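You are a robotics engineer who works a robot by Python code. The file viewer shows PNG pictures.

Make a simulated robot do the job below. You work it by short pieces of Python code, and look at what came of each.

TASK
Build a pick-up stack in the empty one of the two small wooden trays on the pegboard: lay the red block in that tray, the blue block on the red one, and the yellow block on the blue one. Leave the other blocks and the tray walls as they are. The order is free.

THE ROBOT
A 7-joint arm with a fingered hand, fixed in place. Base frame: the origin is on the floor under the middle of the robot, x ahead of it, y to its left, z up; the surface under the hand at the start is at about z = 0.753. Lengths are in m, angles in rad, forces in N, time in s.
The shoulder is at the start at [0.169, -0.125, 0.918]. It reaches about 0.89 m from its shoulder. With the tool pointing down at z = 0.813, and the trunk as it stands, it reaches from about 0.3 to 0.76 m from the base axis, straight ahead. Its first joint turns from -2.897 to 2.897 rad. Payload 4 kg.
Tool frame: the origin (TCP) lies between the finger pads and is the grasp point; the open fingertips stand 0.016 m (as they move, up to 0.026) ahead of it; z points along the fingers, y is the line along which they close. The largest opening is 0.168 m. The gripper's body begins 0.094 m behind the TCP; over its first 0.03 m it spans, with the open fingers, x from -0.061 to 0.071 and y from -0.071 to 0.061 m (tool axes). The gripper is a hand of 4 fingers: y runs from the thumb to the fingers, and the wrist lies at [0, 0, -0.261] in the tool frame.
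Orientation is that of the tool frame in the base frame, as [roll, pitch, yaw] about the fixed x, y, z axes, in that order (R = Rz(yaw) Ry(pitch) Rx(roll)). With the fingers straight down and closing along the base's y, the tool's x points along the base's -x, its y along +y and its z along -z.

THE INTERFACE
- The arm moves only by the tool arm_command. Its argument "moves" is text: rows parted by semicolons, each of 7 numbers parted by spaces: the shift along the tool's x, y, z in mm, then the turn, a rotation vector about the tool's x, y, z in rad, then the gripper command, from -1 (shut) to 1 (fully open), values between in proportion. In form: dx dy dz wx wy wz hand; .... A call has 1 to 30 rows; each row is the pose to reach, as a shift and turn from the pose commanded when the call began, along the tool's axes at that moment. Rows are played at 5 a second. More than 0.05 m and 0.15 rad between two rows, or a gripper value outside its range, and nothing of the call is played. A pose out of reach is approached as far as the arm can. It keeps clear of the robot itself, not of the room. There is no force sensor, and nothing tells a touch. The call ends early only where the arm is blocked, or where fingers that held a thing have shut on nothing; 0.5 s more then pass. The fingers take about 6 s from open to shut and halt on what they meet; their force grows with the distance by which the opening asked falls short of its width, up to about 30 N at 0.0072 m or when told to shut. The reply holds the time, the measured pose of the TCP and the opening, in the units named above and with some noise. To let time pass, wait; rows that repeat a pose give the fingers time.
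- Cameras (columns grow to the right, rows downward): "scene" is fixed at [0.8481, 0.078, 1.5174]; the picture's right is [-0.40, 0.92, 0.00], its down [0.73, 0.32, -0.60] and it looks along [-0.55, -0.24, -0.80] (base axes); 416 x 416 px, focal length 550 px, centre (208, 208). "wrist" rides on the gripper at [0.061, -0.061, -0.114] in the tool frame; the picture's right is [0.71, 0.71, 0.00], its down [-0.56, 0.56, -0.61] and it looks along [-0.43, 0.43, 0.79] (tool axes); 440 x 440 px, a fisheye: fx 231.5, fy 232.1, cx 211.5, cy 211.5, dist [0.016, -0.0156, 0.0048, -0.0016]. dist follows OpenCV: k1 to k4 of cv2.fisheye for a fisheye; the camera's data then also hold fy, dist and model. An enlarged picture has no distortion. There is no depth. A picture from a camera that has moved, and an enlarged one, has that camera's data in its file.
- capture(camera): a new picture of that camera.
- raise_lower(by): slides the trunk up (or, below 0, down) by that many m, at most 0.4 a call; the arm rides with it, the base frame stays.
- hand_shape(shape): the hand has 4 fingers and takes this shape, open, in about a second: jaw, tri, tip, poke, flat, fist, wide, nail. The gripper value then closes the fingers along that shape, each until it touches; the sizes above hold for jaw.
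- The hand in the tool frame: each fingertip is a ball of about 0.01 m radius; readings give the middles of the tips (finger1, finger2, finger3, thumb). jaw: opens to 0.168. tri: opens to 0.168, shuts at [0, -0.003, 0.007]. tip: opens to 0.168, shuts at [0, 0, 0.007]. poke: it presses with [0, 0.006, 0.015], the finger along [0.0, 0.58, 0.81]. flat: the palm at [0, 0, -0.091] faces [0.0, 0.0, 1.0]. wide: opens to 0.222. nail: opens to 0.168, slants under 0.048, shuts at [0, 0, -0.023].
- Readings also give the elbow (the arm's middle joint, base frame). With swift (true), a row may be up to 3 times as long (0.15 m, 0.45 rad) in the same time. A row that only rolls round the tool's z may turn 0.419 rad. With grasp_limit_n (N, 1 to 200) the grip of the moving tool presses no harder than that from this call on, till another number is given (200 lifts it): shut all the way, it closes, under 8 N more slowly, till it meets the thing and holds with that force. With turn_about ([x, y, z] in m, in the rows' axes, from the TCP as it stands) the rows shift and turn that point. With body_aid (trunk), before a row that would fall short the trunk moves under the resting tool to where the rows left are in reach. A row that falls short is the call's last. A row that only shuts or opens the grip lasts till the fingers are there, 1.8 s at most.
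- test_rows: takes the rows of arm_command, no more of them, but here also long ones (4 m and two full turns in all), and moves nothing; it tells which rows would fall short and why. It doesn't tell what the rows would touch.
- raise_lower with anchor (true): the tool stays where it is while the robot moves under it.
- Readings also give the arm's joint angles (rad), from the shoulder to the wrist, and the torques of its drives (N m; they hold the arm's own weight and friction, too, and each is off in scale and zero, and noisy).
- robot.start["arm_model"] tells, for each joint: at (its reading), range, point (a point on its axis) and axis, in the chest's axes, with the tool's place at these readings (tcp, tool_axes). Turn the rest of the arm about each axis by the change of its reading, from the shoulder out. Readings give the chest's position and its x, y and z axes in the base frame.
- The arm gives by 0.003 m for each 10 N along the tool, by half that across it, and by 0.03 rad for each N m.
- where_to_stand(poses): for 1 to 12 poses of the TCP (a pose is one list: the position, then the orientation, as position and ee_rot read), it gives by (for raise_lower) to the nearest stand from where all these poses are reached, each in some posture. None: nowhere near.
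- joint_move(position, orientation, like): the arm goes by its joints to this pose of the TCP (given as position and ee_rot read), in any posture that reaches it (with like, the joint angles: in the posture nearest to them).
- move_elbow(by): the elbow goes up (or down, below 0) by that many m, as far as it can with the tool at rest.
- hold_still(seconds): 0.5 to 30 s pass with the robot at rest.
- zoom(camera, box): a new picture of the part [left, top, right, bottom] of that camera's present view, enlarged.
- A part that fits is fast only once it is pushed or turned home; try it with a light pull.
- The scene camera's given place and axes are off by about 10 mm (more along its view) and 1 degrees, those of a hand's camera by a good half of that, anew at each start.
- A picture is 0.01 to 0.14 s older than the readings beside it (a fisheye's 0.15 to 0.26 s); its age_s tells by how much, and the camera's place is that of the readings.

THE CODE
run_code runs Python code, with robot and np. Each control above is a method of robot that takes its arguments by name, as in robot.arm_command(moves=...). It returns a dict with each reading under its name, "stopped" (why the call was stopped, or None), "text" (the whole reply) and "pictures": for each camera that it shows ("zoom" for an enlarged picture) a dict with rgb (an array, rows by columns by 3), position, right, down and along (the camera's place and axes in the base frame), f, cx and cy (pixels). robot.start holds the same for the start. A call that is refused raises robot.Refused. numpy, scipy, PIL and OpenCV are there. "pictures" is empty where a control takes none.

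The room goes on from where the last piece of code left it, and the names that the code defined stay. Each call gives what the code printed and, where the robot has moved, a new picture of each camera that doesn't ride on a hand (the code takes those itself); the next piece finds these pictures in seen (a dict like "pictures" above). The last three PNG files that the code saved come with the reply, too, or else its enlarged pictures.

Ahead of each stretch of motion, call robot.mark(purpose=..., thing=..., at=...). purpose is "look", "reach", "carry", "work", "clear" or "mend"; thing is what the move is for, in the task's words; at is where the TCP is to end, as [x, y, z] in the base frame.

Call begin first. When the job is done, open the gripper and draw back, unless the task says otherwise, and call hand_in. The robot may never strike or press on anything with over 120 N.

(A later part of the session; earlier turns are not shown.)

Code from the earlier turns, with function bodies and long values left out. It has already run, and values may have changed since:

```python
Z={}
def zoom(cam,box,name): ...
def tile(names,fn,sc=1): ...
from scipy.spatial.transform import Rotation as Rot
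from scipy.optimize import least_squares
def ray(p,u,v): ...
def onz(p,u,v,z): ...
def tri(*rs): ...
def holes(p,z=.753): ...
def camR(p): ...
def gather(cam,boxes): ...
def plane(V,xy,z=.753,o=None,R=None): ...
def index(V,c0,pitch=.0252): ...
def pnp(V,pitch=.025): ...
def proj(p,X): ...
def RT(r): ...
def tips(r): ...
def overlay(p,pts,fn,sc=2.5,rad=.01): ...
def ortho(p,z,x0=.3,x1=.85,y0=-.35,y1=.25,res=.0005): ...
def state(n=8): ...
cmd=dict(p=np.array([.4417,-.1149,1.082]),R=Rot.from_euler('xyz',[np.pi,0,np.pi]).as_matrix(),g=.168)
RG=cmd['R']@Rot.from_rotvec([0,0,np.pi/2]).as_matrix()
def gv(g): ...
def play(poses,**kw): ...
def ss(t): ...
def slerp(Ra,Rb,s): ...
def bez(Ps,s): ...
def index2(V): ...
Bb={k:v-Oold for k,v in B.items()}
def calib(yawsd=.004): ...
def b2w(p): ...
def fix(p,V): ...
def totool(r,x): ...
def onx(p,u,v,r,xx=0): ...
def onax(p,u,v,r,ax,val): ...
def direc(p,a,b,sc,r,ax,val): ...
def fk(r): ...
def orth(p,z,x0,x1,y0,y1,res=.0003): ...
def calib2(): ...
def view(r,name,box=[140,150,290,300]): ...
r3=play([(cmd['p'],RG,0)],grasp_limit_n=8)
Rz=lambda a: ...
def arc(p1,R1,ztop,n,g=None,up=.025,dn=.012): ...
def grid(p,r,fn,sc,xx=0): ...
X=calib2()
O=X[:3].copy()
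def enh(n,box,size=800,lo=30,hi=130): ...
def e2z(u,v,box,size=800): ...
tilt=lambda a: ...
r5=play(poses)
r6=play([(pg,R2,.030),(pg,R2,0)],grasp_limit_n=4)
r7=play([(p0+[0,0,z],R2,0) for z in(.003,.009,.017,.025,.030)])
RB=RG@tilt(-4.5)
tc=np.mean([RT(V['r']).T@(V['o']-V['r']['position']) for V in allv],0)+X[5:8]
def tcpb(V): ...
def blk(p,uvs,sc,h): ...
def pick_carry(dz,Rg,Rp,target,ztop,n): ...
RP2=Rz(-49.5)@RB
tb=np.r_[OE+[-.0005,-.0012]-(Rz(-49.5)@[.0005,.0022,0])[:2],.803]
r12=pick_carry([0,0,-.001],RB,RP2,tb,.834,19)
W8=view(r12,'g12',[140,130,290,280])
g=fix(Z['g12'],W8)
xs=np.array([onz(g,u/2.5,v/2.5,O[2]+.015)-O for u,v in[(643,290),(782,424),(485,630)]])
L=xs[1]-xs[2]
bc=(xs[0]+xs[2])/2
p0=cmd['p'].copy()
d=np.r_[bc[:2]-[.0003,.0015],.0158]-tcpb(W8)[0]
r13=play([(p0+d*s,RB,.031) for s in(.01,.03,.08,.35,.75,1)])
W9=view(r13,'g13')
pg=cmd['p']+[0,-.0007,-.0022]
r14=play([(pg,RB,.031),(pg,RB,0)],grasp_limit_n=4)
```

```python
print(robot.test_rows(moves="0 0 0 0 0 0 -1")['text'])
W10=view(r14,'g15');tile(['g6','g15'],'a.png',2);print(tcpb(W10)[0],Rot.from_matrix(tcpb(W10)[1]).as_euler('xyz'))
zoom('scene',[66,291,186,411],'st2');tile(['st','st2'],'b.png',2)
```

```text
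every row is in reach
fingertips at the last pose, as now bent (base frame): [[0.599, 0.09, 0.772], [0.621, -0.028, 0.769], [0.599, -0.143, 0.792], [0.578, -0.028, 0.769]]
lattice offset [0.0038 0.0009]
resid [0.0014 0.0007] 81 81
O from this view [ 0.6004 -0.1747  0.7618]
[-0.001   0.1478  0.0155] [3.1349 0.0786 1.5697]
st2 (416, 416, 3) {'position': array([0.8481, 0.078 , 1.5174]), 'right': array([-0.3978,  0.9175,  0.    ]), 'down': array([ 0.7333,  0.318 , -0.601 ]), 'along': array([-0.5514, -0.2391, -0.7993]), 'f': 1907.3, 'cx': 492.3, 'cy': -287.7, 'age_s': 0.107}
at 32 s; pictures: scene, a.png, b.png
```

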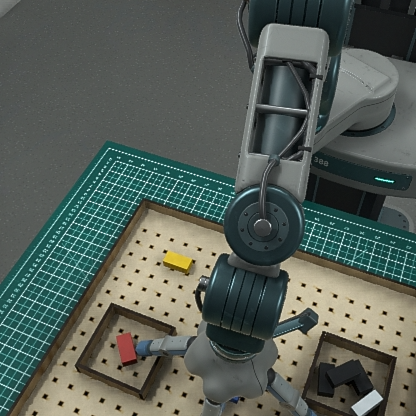

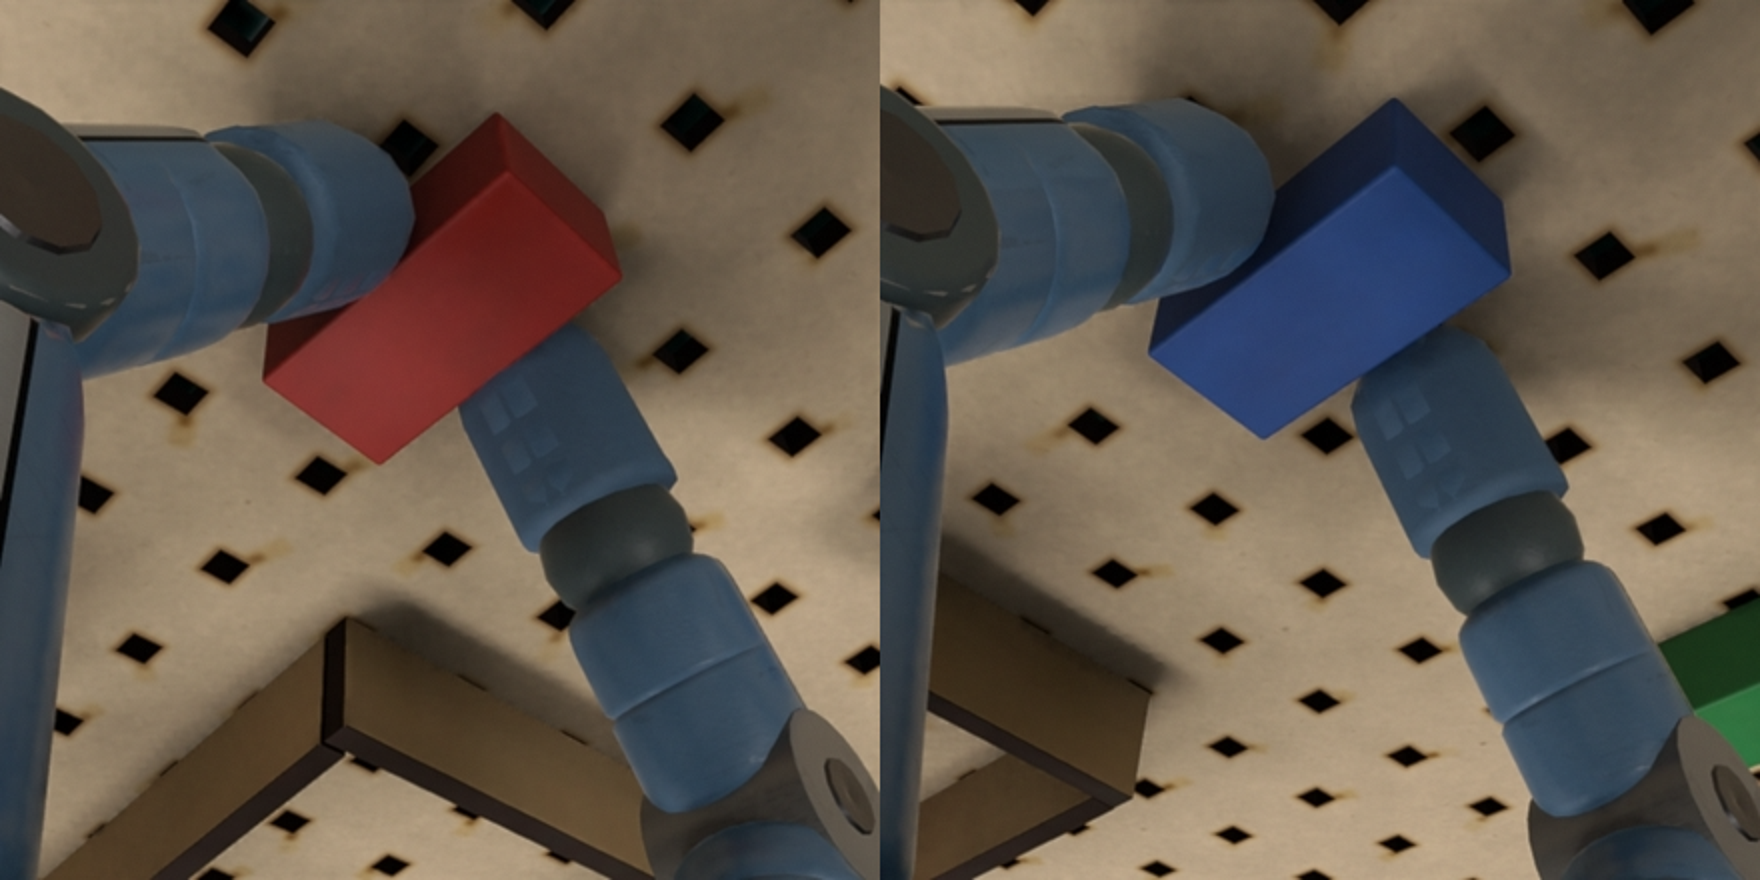

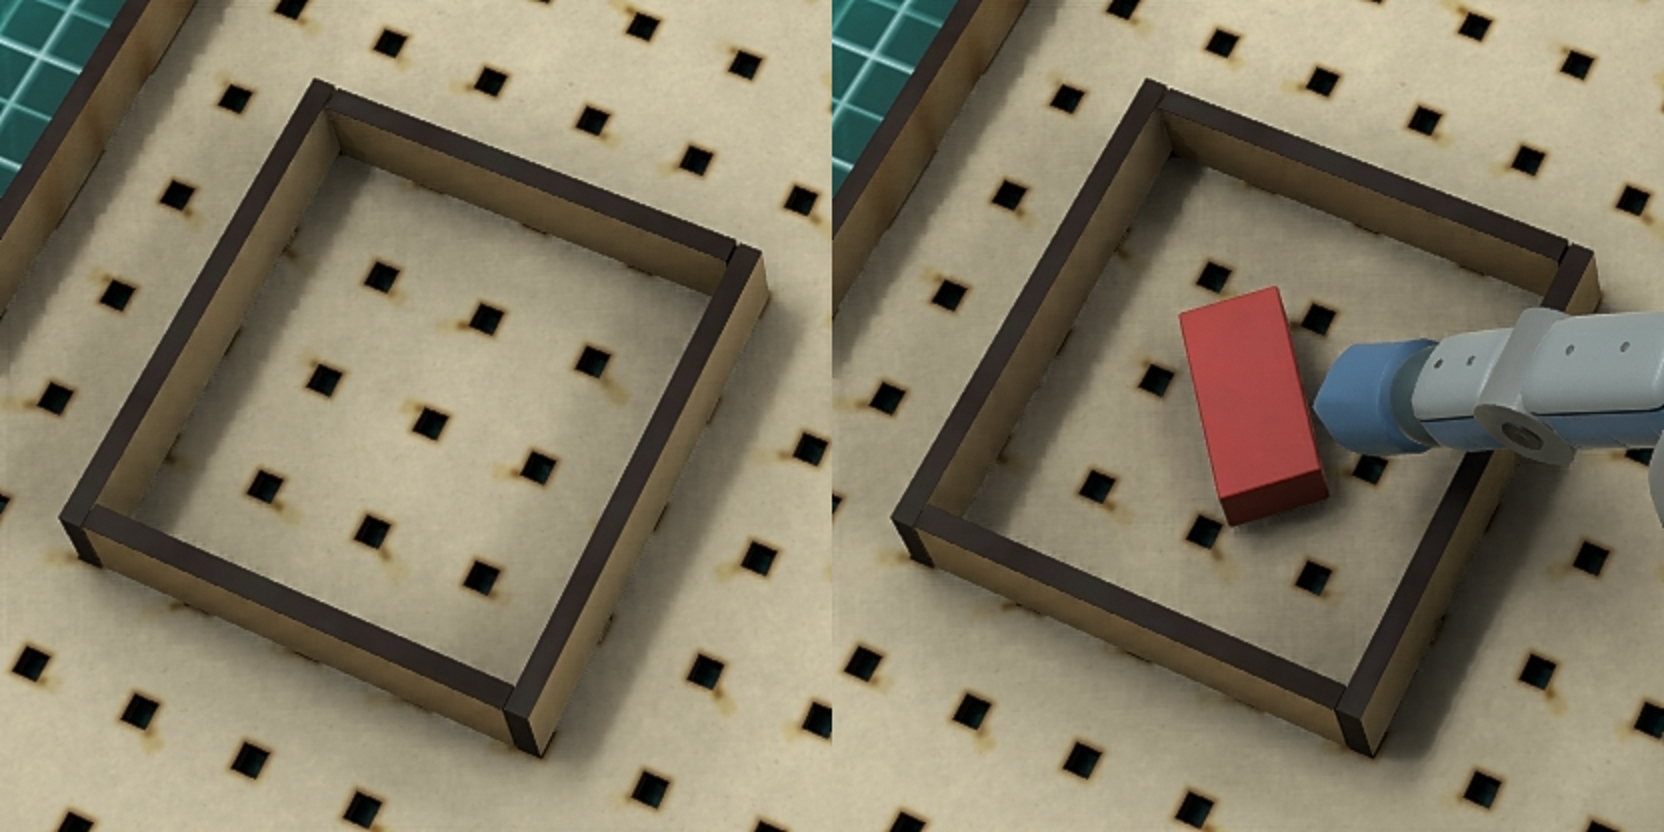

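```python
pg=cmd['p']+[-.0004,0,.0014]
robot.mark(purpose='mend',thing='blue block',at=pg.tolist())
r16=play([(pg,RB,.028),(pg,RB,.028)])
W11=view(r16,'g16');tile(['g15','g16'],'a.png',2);print(tcpb(W11)[0],Rot.from_matrix(tcpb(W11)[1]).as_euler('xyz'))
```

```text
stopped: None | cmd [ 0.5983 -0.0279  0.7769]
clock: 32.6
position: [0.5986, -0.0276, 0.7766]
ee_rot: [3.139, 0.079, 1.569]
finger_gap: 0.0279
shape: tip
fingertips: [[0.1228, -0.0008, -0.0122], [0.0002, 0.0232, 0.0059], [-0.1228, -0.0001, -0.0117], [0.0002, -0.0232, 0.0065]]
joint angles: [0.438, -0.623, 0.517, 1.815, 0.113, 0.819, 0.103]
joint torques: [-0.35, 0.44, -13.59, -5.65, 0.29, 0.19, -0.05]
elbow: [0.3674, -0.0396, 1.2081]
joints allow a turn about the tool's z of: [3.142, -3.142]
trunk travel left (down, up): [-0.482, 0.108]
chest position: [0.001, 0.0002, 0.9984]
chest axes: [[1.0, -0.0001, -0.0001], [0.0001, 1.0, 0.0], [0.0001, 0.0, 1.0]]
lattice offset [0.0043 0.0003]
resid [0.0013 0.0007] 78 78
O from this view [ 0.6012 -0.1752  0.7616]
[-0.0019  0.1472  0.0152] [3.138  0.0792 1.5694]
at 33 s; pictures: scene, a.png
```

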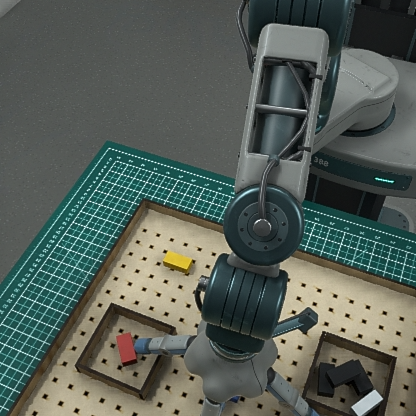

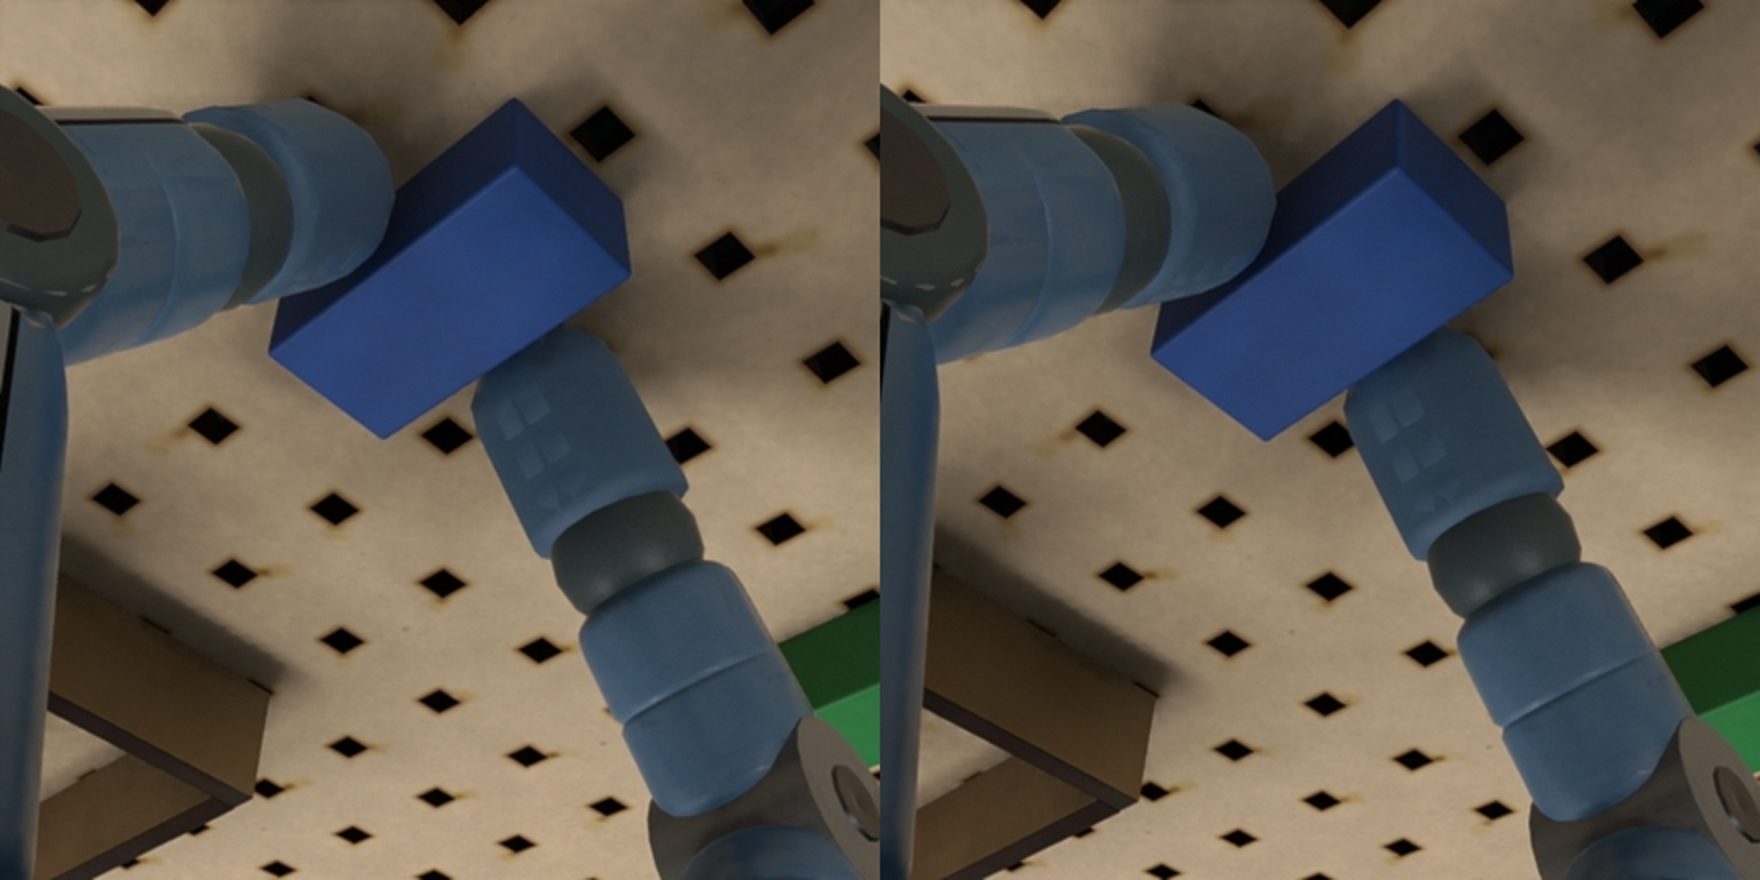

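```python
import time
time.sleep(.3)
W11=view(r16,'g16');tile(['g15','g16'],'a.png',2);print(tcpb(W11)[0],Rot.from_matrix(tcpb(W11)[1]).as_euler('xyz'))
```

```text
lattice offset [0.0043 0.0003]
resid [0.0012 0.0007] 80 80
O from this view [ 0.6012 -0.1753  0.7616]
[-0.0019  0.1472  0.0152] [3.138  0.0793 1.5694]
at 33 s; pictures: a.png
```

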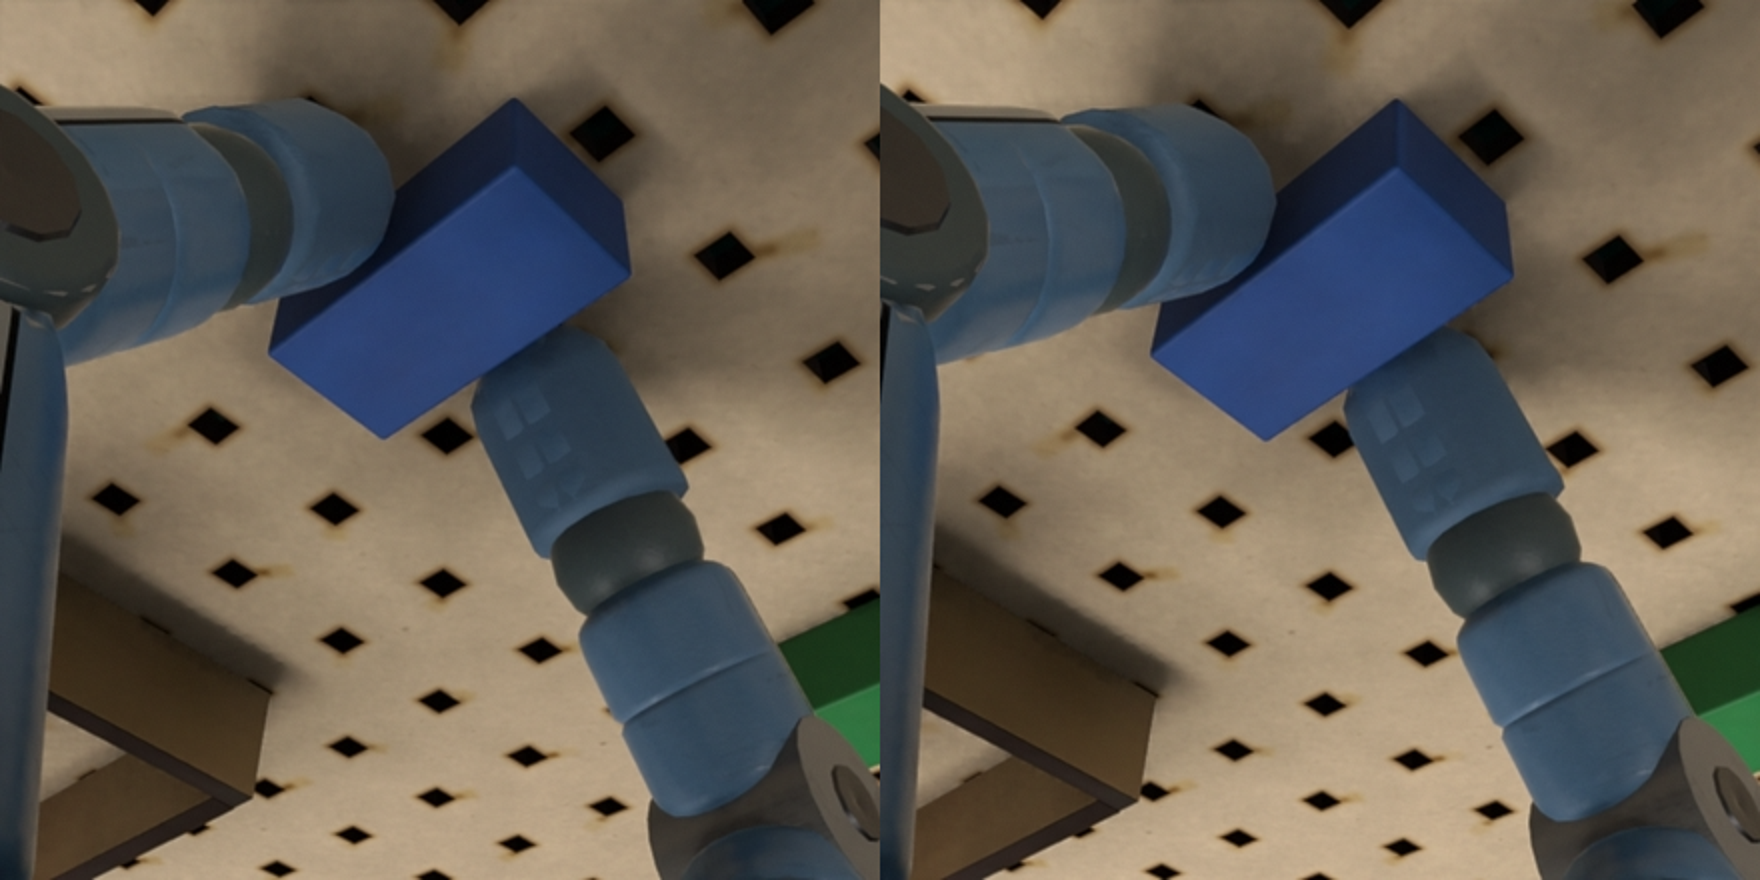

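```python
def view1(name,r):
    p=Z[name];h=holes(p,O[2]);V=dict(cam='wrist',o=np.array(p['position']),R=camR(p),r=r,pts=np.c_[(h[:,0]-p['cx'])/p['f'],(h[:,1]-p['cy'])/p['f'],h[:,2]])
    index2(V);pnp(V);print(name,tcpb(V)[0],r['position'],r['position']-tcpb(V)[0]);return V
for n,r in(('g2',r3),('g6',r6),('g7',r7),('g15',r14),('g16',r16),('g13',r13),('g5',r5)):
    try: view1(n,r)
    except Exception as e: print(n,e)
```

```text
lattice offset [0.0002 0.0007]
resid [0.0005 0.0003] 16 16
g2 [-0.1095  0.1506  0.0165] [0.4913, -0.0252, 0.7781] [ 0.6008 -0.1758  0.7616]
lattice offset [-0.0016  0.0019]
resid [0.0003 0.0002] 6 6
g6 [-0.0875  0.1139  0.015 ] [0.5134, -0.0604, 0.7769] [ 0.6009 -0.1743  0.7619]
lattice offset [ 0.0001 -0.0009]
resid [0.001  0.0009] 14 14
g7 [-0.0878  0.1137  0.0438] [0.5124, -0.0609, 0.8064] [ 0.6002 -0.1746  0.7626]
lattice offset [-0.0009  0.0025]
g15 OpenCV(4.12.0) /io/opencv/modules/calib3d/src/fundam.cpp:390: error: (-28:Unknown error code -28) The input arrays should have at least 4 corresponding point sets to calculate Homography in function 'findHomography'

lattice offset [-0.0007  0.0021]
g16 OpenCV(4.12.0) /io/opencv/modules/calib3d/src/fundam.cpp:390: error: (-28:Unknown error code -28) The input arrays should have at least 4 corresponding point sets to calculate Homography in function 'findHomography'

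lattice offset [-0.0017  0.0029]
resid [0.0006 0.0007] 19 19
g13 [-0.0012  0.1488  0.0178] [0.599, -0.0263, 0.7773] [ 0.6002 -0.1751  0.7595]
lattice offset [-0.0009  0.0041]
resid [0.0006 0.0006] 10 10
g5 [-0.0876  0.114   0.0167] [0.5116, -0.0606, 0.7768] [ 0.5992 -0.1746  0.7601]
at 33 s; pictures: none, as the robot has not moved
```

```python
r17=play([(cmd['p'],RB,0)],grasp_limit_n=4)
if r17['finger_gap']>.0203: r17=play([(cmd['p'],RB,0)])
zoom('wrist',[140,130,290,280],'g14')
assert r17['stopped'] is None and .018<r17['finger_gap']<=.0203
robot.mark(purpose='carry',thing='blue block',at=[tb[0],tb[1],.792])
tb2=tb+[0,0,.001]
r18=play(arc(tb2,RP2,.834,18,up=.028,dn=.008))
if r18['stopped']: cmd.update(p=np.array(r18['position']),R=RT(r18))
W12=view(r18,'g18',[140,130,290,280]);tile(['g14','g18'],'a.png',2);print(tcpb(W12)[0])
```

```text
stopped: None | cmd [ 0.5983 -0.0279  0.7769]
clock: 33.9
position: [0.5987, -0.0274, 0.7767]
ee_rot: [3.139, 0.079, 1.569]
finger_gap: 0.0182
shape: tip
fingertips: [[0.1184, -0.0001, -0.0076], [0.0, 0.0218, 0.0067], [-0.1183, 0.0001, -0.0074], [0.0004, -0.0152, 0.0058]]
joint angles: [0.438, -0.623, 0.518, 1.815, 0.115, 0.819, 0.103]
joint torques: [0.04, 0.28, -14.12, -5.18, 0.23, 0.09, -0.04]
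elbow: [0.3692, -0.0443, 1.209]
joints allow a turn about the tool's z of: [3.142, -3.142]
trunk travel left (down, up): [-0.482, 0.108]
chest position: [0.0009, 0.0002, 0.9984]
chest axes: [[1.0, 0.0, 0.0], [0.0, 1.0, 0.0], [0.0, 0.0, 1.0]]
g14 (440, 440, 3) {'position': array([0.5382, 0.0425, 0.8854]), 'right': array([ 0.7078,  0.7043, -0.0547]), 'down': array([ 0.5563, -0.5081,  0.6575]), 'along': array([ 0.4352, -0.4959, -0.7515]), 'f': 628.8, 'cx': 208.7, 'cy': 240.1, 'age_s': 0.224}
stopped: None | cmd [ 0.5975 -0.1772  0.804 ]
clock: 37.8
position: [0.5977, -0.1784, 0.8039]
ee_rot: [-3.14, 0.08, 0.713]
finger_gap: 0.018
shape: tip
fingertips: [[0.107, 0.0001, 0.0008], [0.0, 0.0218, 0.0067], [-0.1113, 0.0005, -0.0024], [0.0004, -0.0152, 0.0058]]
joint angles: [0.511, -0.33, 0.539, 1.667, 0.11, 0.986, 0.586]
joint torques: [0.55, 0.26, -14.92, -5.51, 0.07, 0.09, -0.06]
elbow: [0.3647, -0.1097, 1.2054]
joints allow a turn about the tool's z of: [2.618, -3.665]
trunk travel left (down, up): [-0.482, 0.108]
chest position: [0.001, 0.0002, 0.9985]
chest axes: [[1.0, 0.0, -0.0001], [0.0, 1.0, 0.0], [0.0001, 0.0, 1.0]]
lattice offset [ 0.0028 -0.0042]
resid [0.0005 0.0005] 49 49
O from this view [ 0.5998 -0.1753  0.7598]
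[-0.0036 -0.0024  0.0443]
at 38 s; pictures: scene, a.png
```

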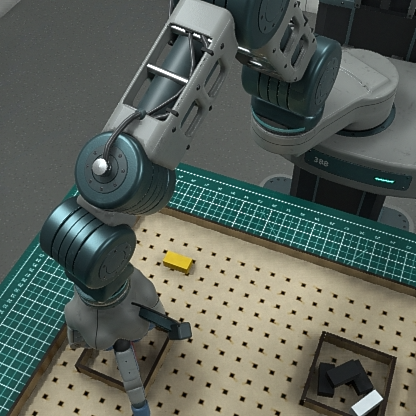

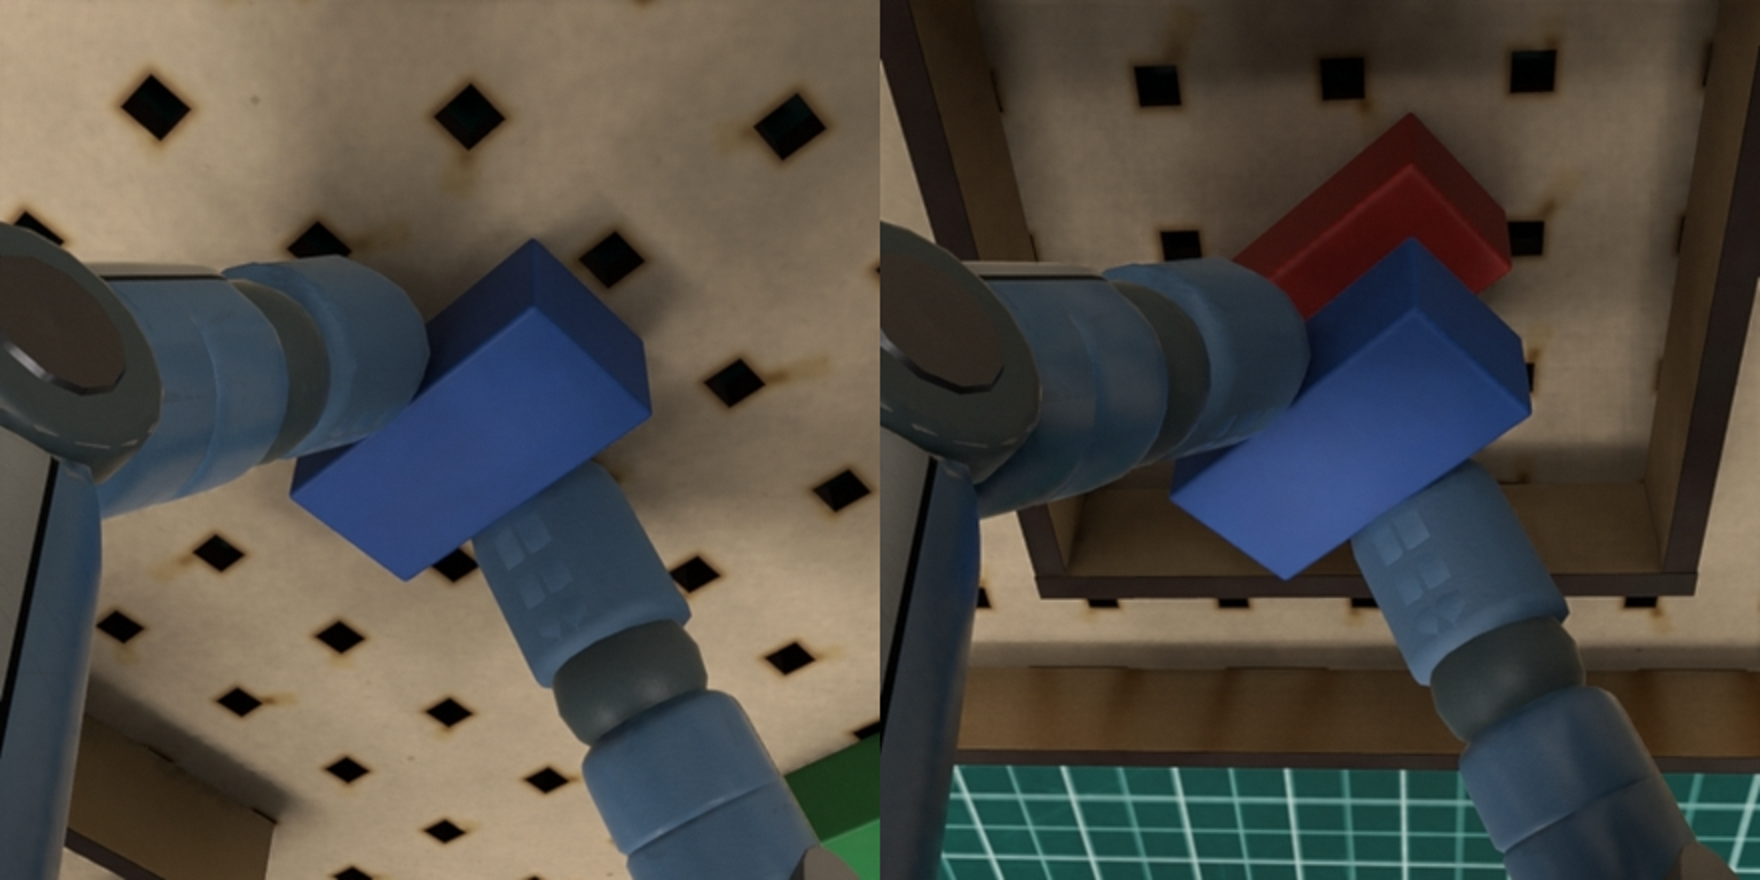

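```python
DIM=np.array([.021,.0104,.0075])
SG=np.array([[1,-1,1],[1,1,1],[-1,1,1],[-1,-1,1],[1,-1,-1],[1,1,-1]])  # along tool x, tool y, up
def boxfit(p,uvs,sc,c0,idx=range(6),flat=None):
    def res(x):
        R=Rot.from_euler('xyz',x[3:]).as_matrix();out=[]
        for i,(u,v) in zip(idx,uvs):
            s=SG[i]*DIM;out+=list(proj(p,O+x[:3]+R@[s[1],s[0],s[2]])[:2]-[u/sc,v/sc])
        if flat is not None: out+=[(x[2]-flat)/.0005,x[3]/.01,x[4]/.01]
        return out
    f=least_squares(res,np.r_[c0,0,0,-.86]);print('centre',f.x[:3],'rpy',np.degrees(f.x[3:]).round(1),'rms',np.sqrt(np.mean(f.fun**2)).round(2));return f.x
g=fix(Z['g18'],W12)
sh=lambda L:[(u-880,v) for u,v in L]
bu=sh([(1414,306),(1532,412),(1286,581),(1169,497),(1412,237),(1523,341)])
xb=boxfit(g,bu,2,[0,0,.035]);xb=boxfit(g,bu,2,[0,0,.035],flat=.0443-.0157+.0075)
xr=boxfit(g,sh([(1413,166),(1512,269),(1411,113),(1505,210)]),2,[0,0,.0075],idx=[0,1,4,5],flat=.0075)
print('blue minus tcp',xb[:3]-tcpb(W12)[0],'shift needed',xr[:2]-xb[:2])
```

```text
centre [ 0.0003 -0.0048  0.0352] rpy [ -0.5   0.1 -48.2] rms 0.24
centre [ 0.0003 -0.0043  0.0358] rpy [ -0.1   0.1 -48. ] rms 0.36
centre [-0.0004 -0.0016  0.0073] rpy [ -0.    0.5 -49.7] rms 0.69
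blue minus tcp [ 0.0039 -0.0019 -0.0085] shift needed [-0.0007  0.0027]
at 38 s; pictures: none, as the robot has not moved
```

```python
p0=cmd['p'].copy();p1=np.r_[p0[:2]+[-.001,.0032],.7914];RP3=Rz(-1.4)@RP2;n=5
robot.mark(purpose='carry',thing='blue block',at=p1.tolist())
r19=play([(np.r_[p0[:2]+(p1-p0)[:2]*ss(i/3),p0[2]+(p1[2]-p0[2])*ss(i/n)],slerp(RP2,RP3,ss(i/3)),0) for i in range(1,n+1)])
W13=view(r19,'g19',[140,130,290,280]);tile(['g18','g19'],'a.png',2);print(tcpb(W13)[0])
```

```text
stopped: None | cmd [ 0.5965 -0.174   0.7914]
clock: 39.1
position: [0.5954, -0.174, 0.792]
ee_rot: [-3.138, 0.08, 0.685]
finger_gap: 0.018
shape: tip
fingertips: [[0.107, 0.0001, 0.0008], [0.0, 0.0218, 0.0067], [-0.1113, 0.0005, -0.0024], [0.0004, -0.0152, 0.0058]]
joint angles: [0.503, -0.326, 0.555, 1.688, 0.101, 0.949, 0.628]
joint torques: [-0.16, 0.26, -14.15, -4.95, 0.09, 0.05, 0.0]
elbow: [0.3722, -0.1122, 1.2012]
joints allow a turn about the tool's z of: [2.618, -3.665]
trunk travel left (down, up): [-0.482, 0.108]
chest position: [0.0009, 0.0002, 0.9985]
chest axes: [[1.0, 0.0, 0.0], [0.0, 1.0, 0.0], [0.0, 0.0, 1.0]]
lattice offset [ 0.0025 -0.0048]
resid [0.0004 0.0005] 50 50
O from this view [ 0.6002 -0.1758  0.7595]
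[-0.0046  0.0022  0.0318]
at 39 s; pictures: scene, a.png
```

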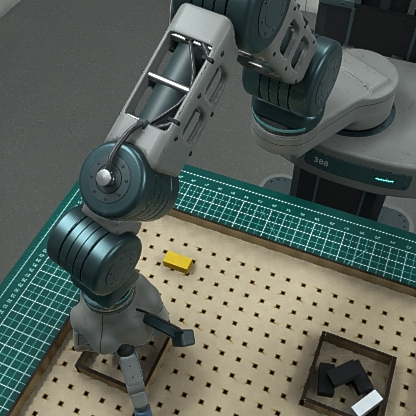

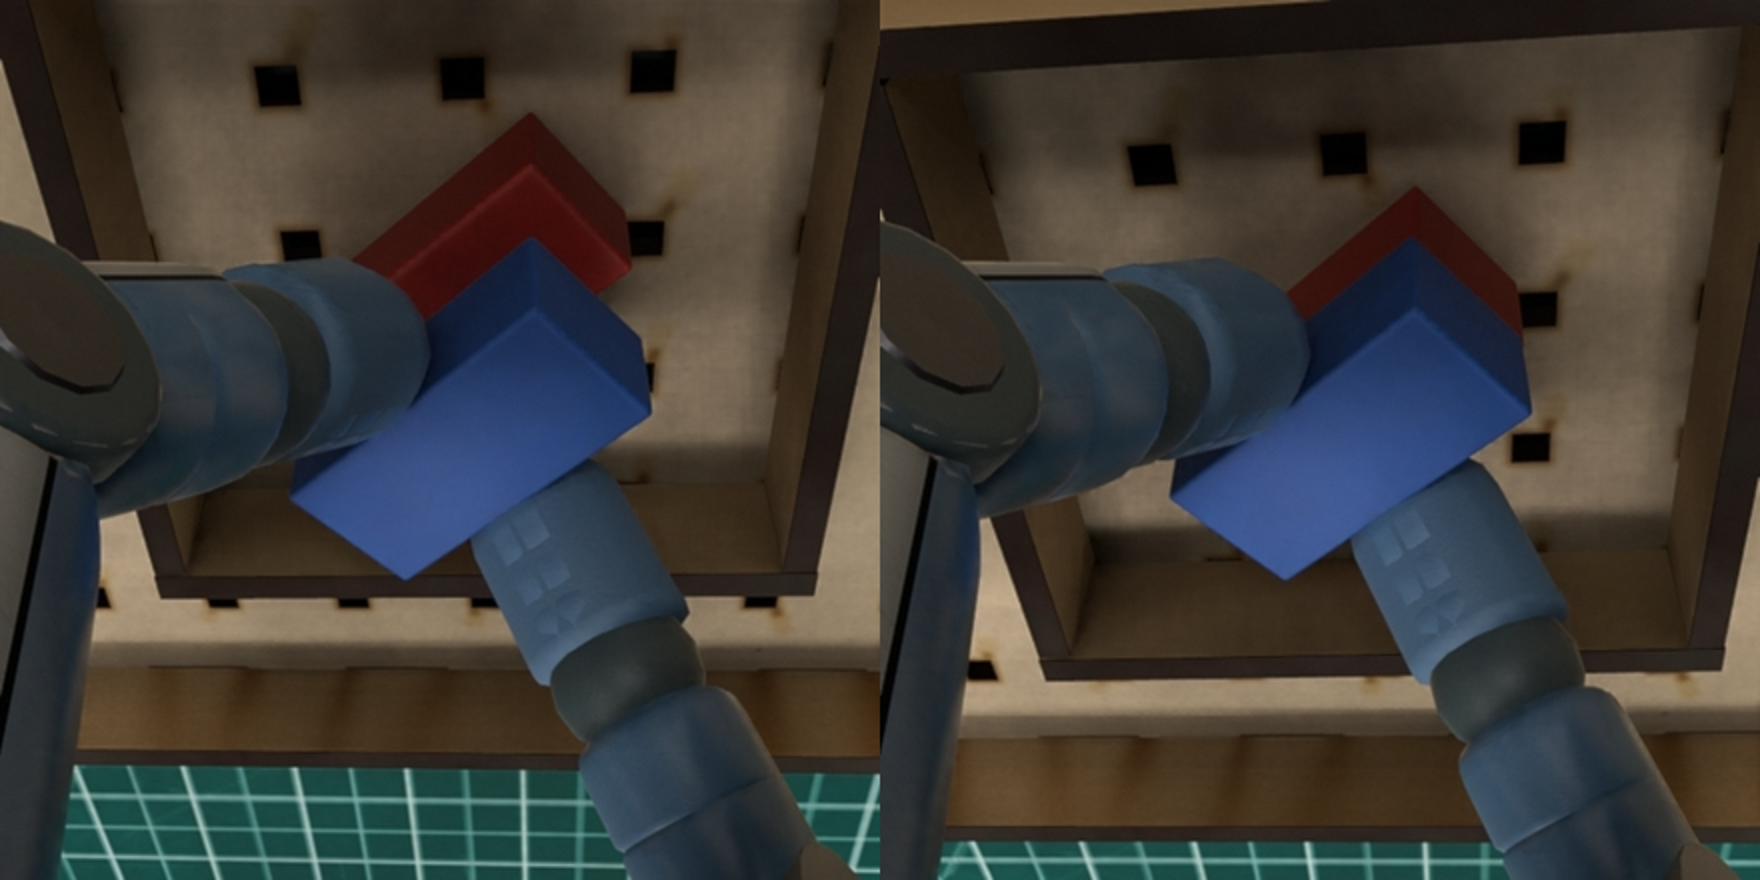

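```python
robot.mark(purpose='clear',thing='blue block',at=cmd['p'].tolist())
r20=play([(cmd['p'],RP3,.037)])
W14=view(r20,'g20',[140,130,290,280]);tile(['g19','g20'],'a.png',2);print(tcpb(W14)[0])
```

```text
stopped: None | cmd [ 0.5965 -0.174   0.7914]
clock: 40.4
position: [0.5954, -0.1739, 0.7916]
ee_rot: [-3.138, 0.08, 0.685]
finger_gap: 0.0382
shape: tip
fingertips: [[0.1233, 0.0005, -0.0118], [-0.0001, 0.0281, 0.0063], [-0.123, 0.0, -0.0124], [-0.0001, -0.0281, 0.0061]]
joint angles: [0.503, -0.326, 0.557, 1.689, 0.101, 0.948, 0.628]
joint torques: [0.07, 0.29, -14.66, -5.73, 0.19, 0.18, -0.03]
elbow: [0.3722, -0.1122, 1.2012]
joints allow a turn about the tool's z of: [2.618, -3.665]
trunk travel left (down, up): [-0.482, 0.108]
chest position: [0.001, 0.0002, 0.9984]
chest axes: [[1.0, 0.0, -0.0001], [0.0, 1.0, 0.0], [0.0001, 0.0, 1.0]]
lattice offset [ 0.0022 -0.005 ]
resid [0.0006 0.0008] 44 44
O from this view [ 0.6002 -0.1757  0.7611]
[-0.0046  0.0021  0.0299]
at 40 s; pictures: scene, a.png
```

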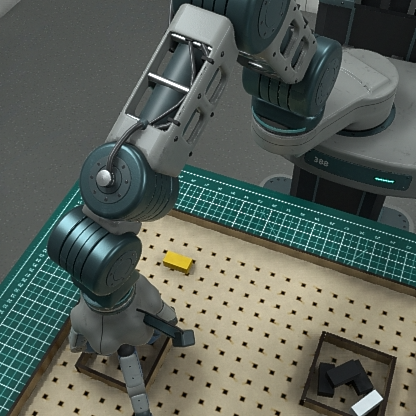

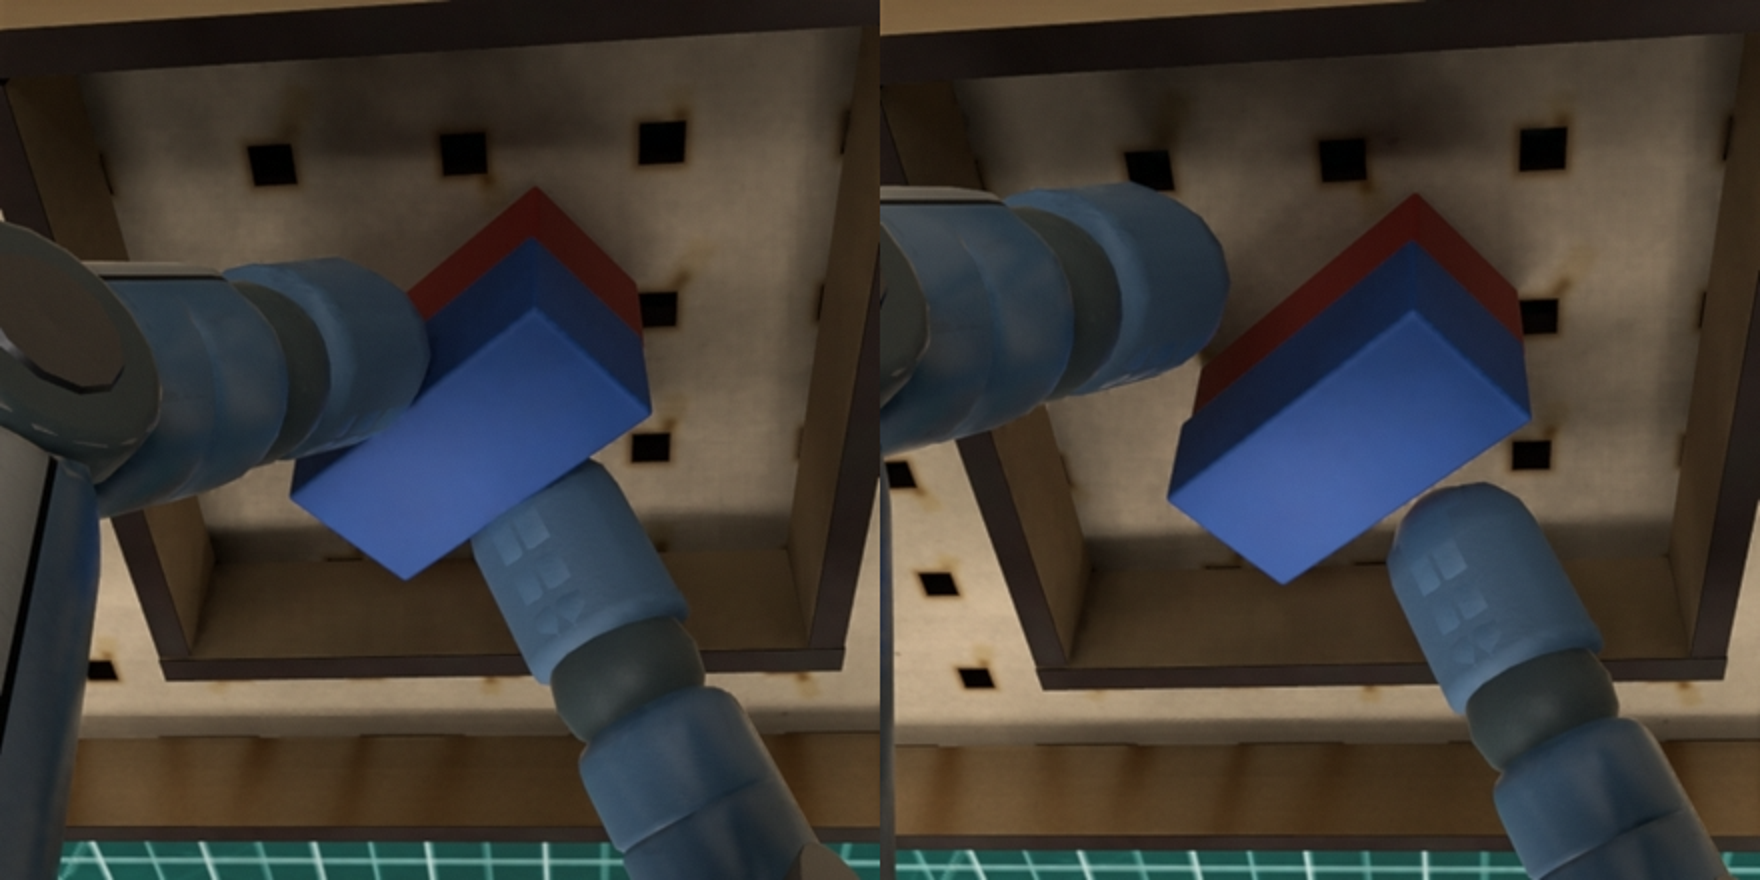

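```python
xb=boxfit(fix(Z['g20'],W14),sh([(1414,310),(1532,417),(1284,585),(1167,499),(1412,241),(1523,345)]),2,[0,0,.0225],flat=.0225)
RY=RG@tilt(-5)
py=np.r_[np.array([.6003,-.175])+Bb['y'][:2]+[0,-.0022],.7772]
robot.mark(purpose='reach',thing='yellow block',at=py.tolist())
path=arc(py,RY,.835,18,up=.026,dn=.03)
path=[(p,R,.037 if i<9 else .032) for i,(p,R,g) in enumerate(path)]
r21=play(path)
W15=view(r21,'g21',[140,130,290,280]);tile(['g21'],'a.png',2);print(tcpb(W15)[0],Bb['y'])
zoom('scene',[60,200,276,416],'sh2');tile(['sh2'],'b.png',2.5)
```

```text
centre [-0.0008  0.0002  0.0222] rpy [ -0.1  -0.  -49.8] rms 0.39
stopped: None | cmd [ 0.4402 -0.1721  0.7772]
clock: 44.5
position: [0.4399, -0.1721, 0.7786]
ee_rot: [-3.14, 0.092, 1.569]
finger_gap: 0.032
shape: tip
fingertips: [[0.1244, 0.0004, -0.0127], [0.0003, 0.0247, 0.0062], [-0.1242, 0.0003, -0.0124], [-0.0002, -0.0265, 0.0058]]
joint angles: [0.759, -0.663, 0.138, 2.403, 0.11, 0.59, -0.154]
joint torques: [0.42, 0.44, -8.25, -4.57, 0.19, 0.01, -0.06]
elbow: [0.2549, -0.1189, 1.2528]
joints allow a turn about the tool's z of: [3.491, -2.967]
trunk travel left (down, up): [-0.482, 0.108]
chest position: [0.0009, 0.0002, 0.9985]
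chest axes: [[1.0, 0.0, 0.0], [0.0, 1.0, 0.0], [0.0, 0.0, 1.0]]
lattice offset [ 0.0007 -0.    ]
resid [0.0008 0.0005] 34 34
O from this view [ 0.6002 -0.1743  0.7621]
[-0.1594  0.003   0.0162] [-0.1601  0.0051  0.0148]
sh2 (416, 416, 3) {'position': array([0.8481, 0.078 , 1.5174]), 'right': array([-0.3978,  0.9175,  0.    ]), 'down': array([ 0.7333,  0.318 , -0.601 ]), 'along': array([-0.5514, -0.2391, -0.7993]), 'f': 1059.6, 'cx': 285.0, 'cy': 15.4, 'age_s': 0.106}
at 44 s; pictures: scene, a.png, b.png
```

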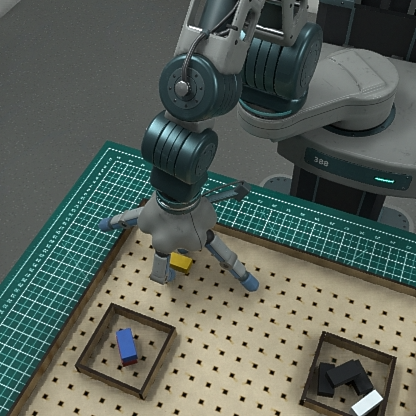

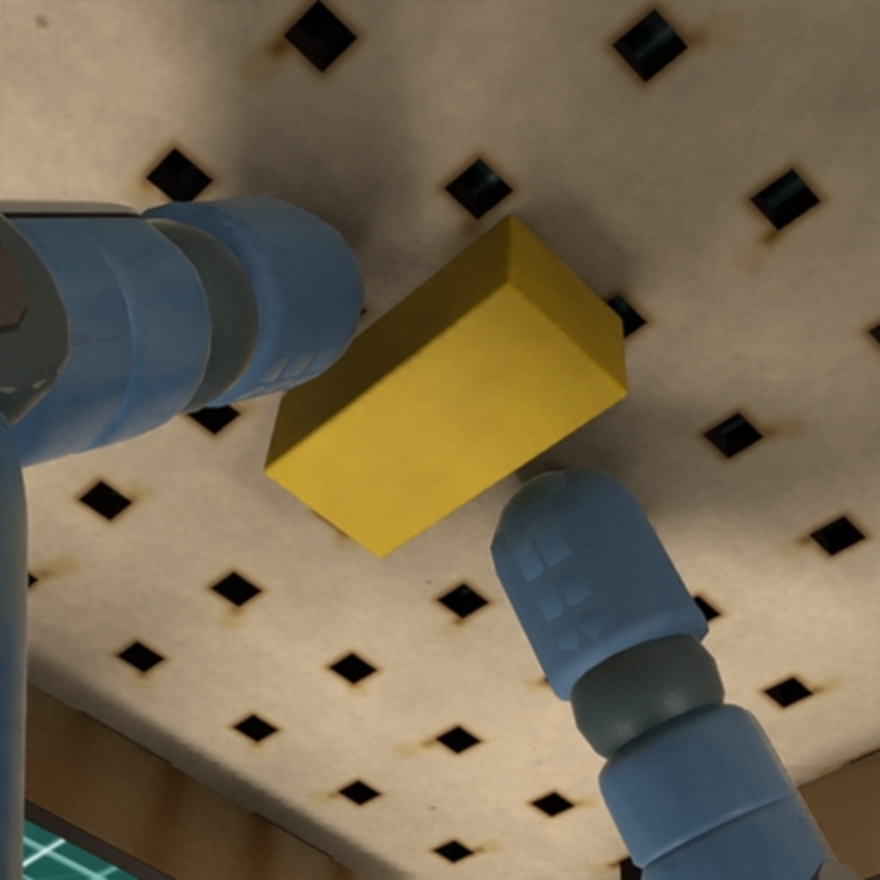

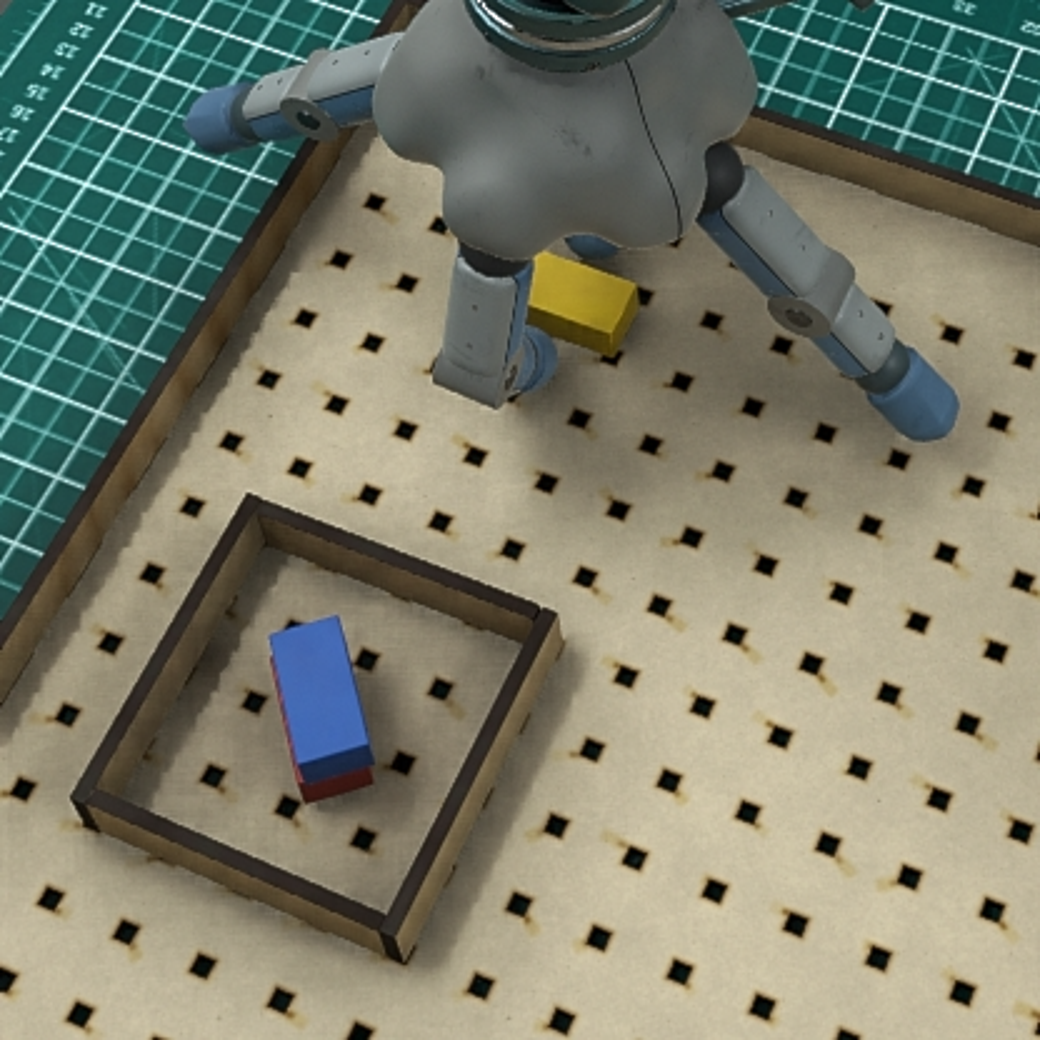

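```python
r22=play([(cmd['p'],RY,0)],grasp_limit_n=4)
if r22['finger_gap']>.0203: r22=play([(cmd['p'],RY,0)])
zoom('wrist',[140,130,290,280],'g22')
assert r22['stopped'] is None and .017<r22['finger_gap']<=.0203
ft=np.array(r22['fingertips']);off=(ft[1,1]+ft[3,1])/2+.0003
RP4=Rz(-49.7)@RY
ty=np.r_[np.array([.6008,-.1755])+[-.0007,-.0004]-(Rz(-49.7)@[off,.002,0])[:2],.819]
robot.mark(purpose='carry',thing='yellow block',at=[ty[0],ty[1],.807])
r23=play(arc(ty,RP4,.845,18,up=.028,dn=.008))
if r23['stopped']: cmd.update(p=np.array(r23['position']),R=RT(r23))
W16=view(r23,'g23',[140,130,290,280]);tile(['g22','g23'],'a.png',2);print(tcpb(W16)[0])
```

```text
stopped: None | cmd [ 0.4402 -0.1721  0.7772]
clock: 45.8
position: [0.4399, -0.1721, 0.7789]
ee_rot: [3.141, 0.091, 1.569]
finger_gap: 0.0139
shape: tip
fingertips: [[0.1163, -0.0007, -0.0067], [0.0004, 0.0175, 0.0069], [-0.1155, -0.0005, -0.0074], [-0.0006, -0.0171, 0.0062]]
joint angles: [0.759, -0.663, 0.136, 2.403, 0.11, 0.59, -0.154]
joint torques: [0.02, 0.31, -8.29, -4.45, 0.28, 0.0, -0.04]
elbow: [0.2524, -0.1204, 1.2549]
joints allow a turn about the tool's z of: [3.491, -2.967]
trunk travel left (down, up): [-0.482, 0.108]
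chest position: [0.0008, 0.0002, 0.9985]
chest axes: [[1.0, 0.0, 0.0001], [0.0, 1.0, 0.0], [-0.0001, 0.0, 1.0]]
g22 (440, 440, 3) {'position': array([ 0.3803, -0.0993,  0.8867]), 'right': array([ 0.7094,  0.7018, -0.0649]), 'down': array([ 0.556 , -0.5006,  0.6635]), 'along': array([ 0.4331, -0.5068, -0.7453]), 'f': 628.8, 'cx': 208.7, 'cy': 240.1, 'age_s': 0.237}
Traceback (most recent call last):
  File "code43", line 5, in <module>
    assert r22['stopped'] is None and .017<r22['finger_gap']<=.0203
           ^^^^^^^^^^^^^^^^^^^^^^^^^^^^^^^^^^^^^^^^^^^^^^^^^^^^^^^^
AssertionError
at 46 s; pictures: scene, 262_zoom.png
```

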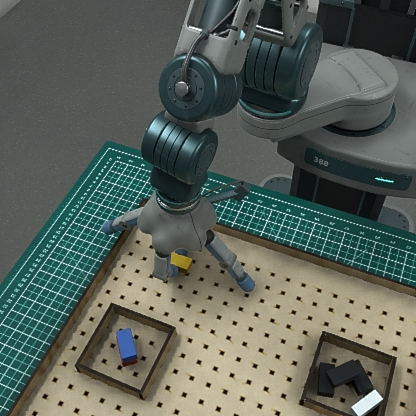

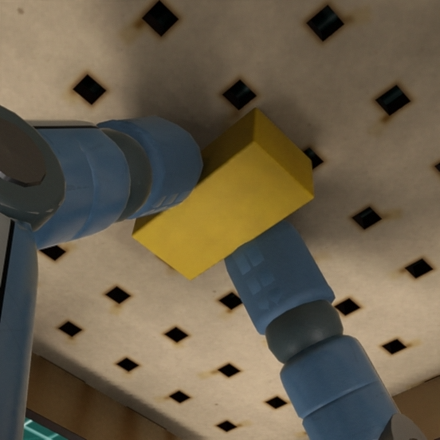

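```python
print(robot.test_rows(moves="0 0 0 0 0 0 -1")['text'])
W16=view(r22,'g22',[140,130,290,280]);tile(['g14','g22'],'a.png',2);print(tcpb(W16)[0])
zoom('scene',[150,235,210,295],'sy2');tile(['sy2'],'b.png',2)
```

```text
every row is in reach
fingertips at the last pose, as now bent (base frame): [[0.44, -0.054, 0.774], [0.457, -0.172, 0.771], [0.44, -0.286, 0.794], [0.422, -0.172, 0.771]]
lattice offset [ 0.0016 -0.0009]
resid [0.0009 0.0005] 31 31
O from this view [ 0.6002 -0.1743  0.7628]
[-0.1594  0.003   0.016 ]
sy2 (416, 416, 3) {'position': array([0.8481, 0.078 , 1.5174]), 'right': array([-0.3978,  0.9175,  0.    ]), 'down': array([ 0.7333,  0.318 , -0.601 ]), 'along': array([-0.5514, -0.2391, -0.7993]), 'f': 3814.5, 'cx': 402.1, 'cy': -187.2, 'age_s': 0.109}
at 46 s; pictures: scene, a.png, b.png
```

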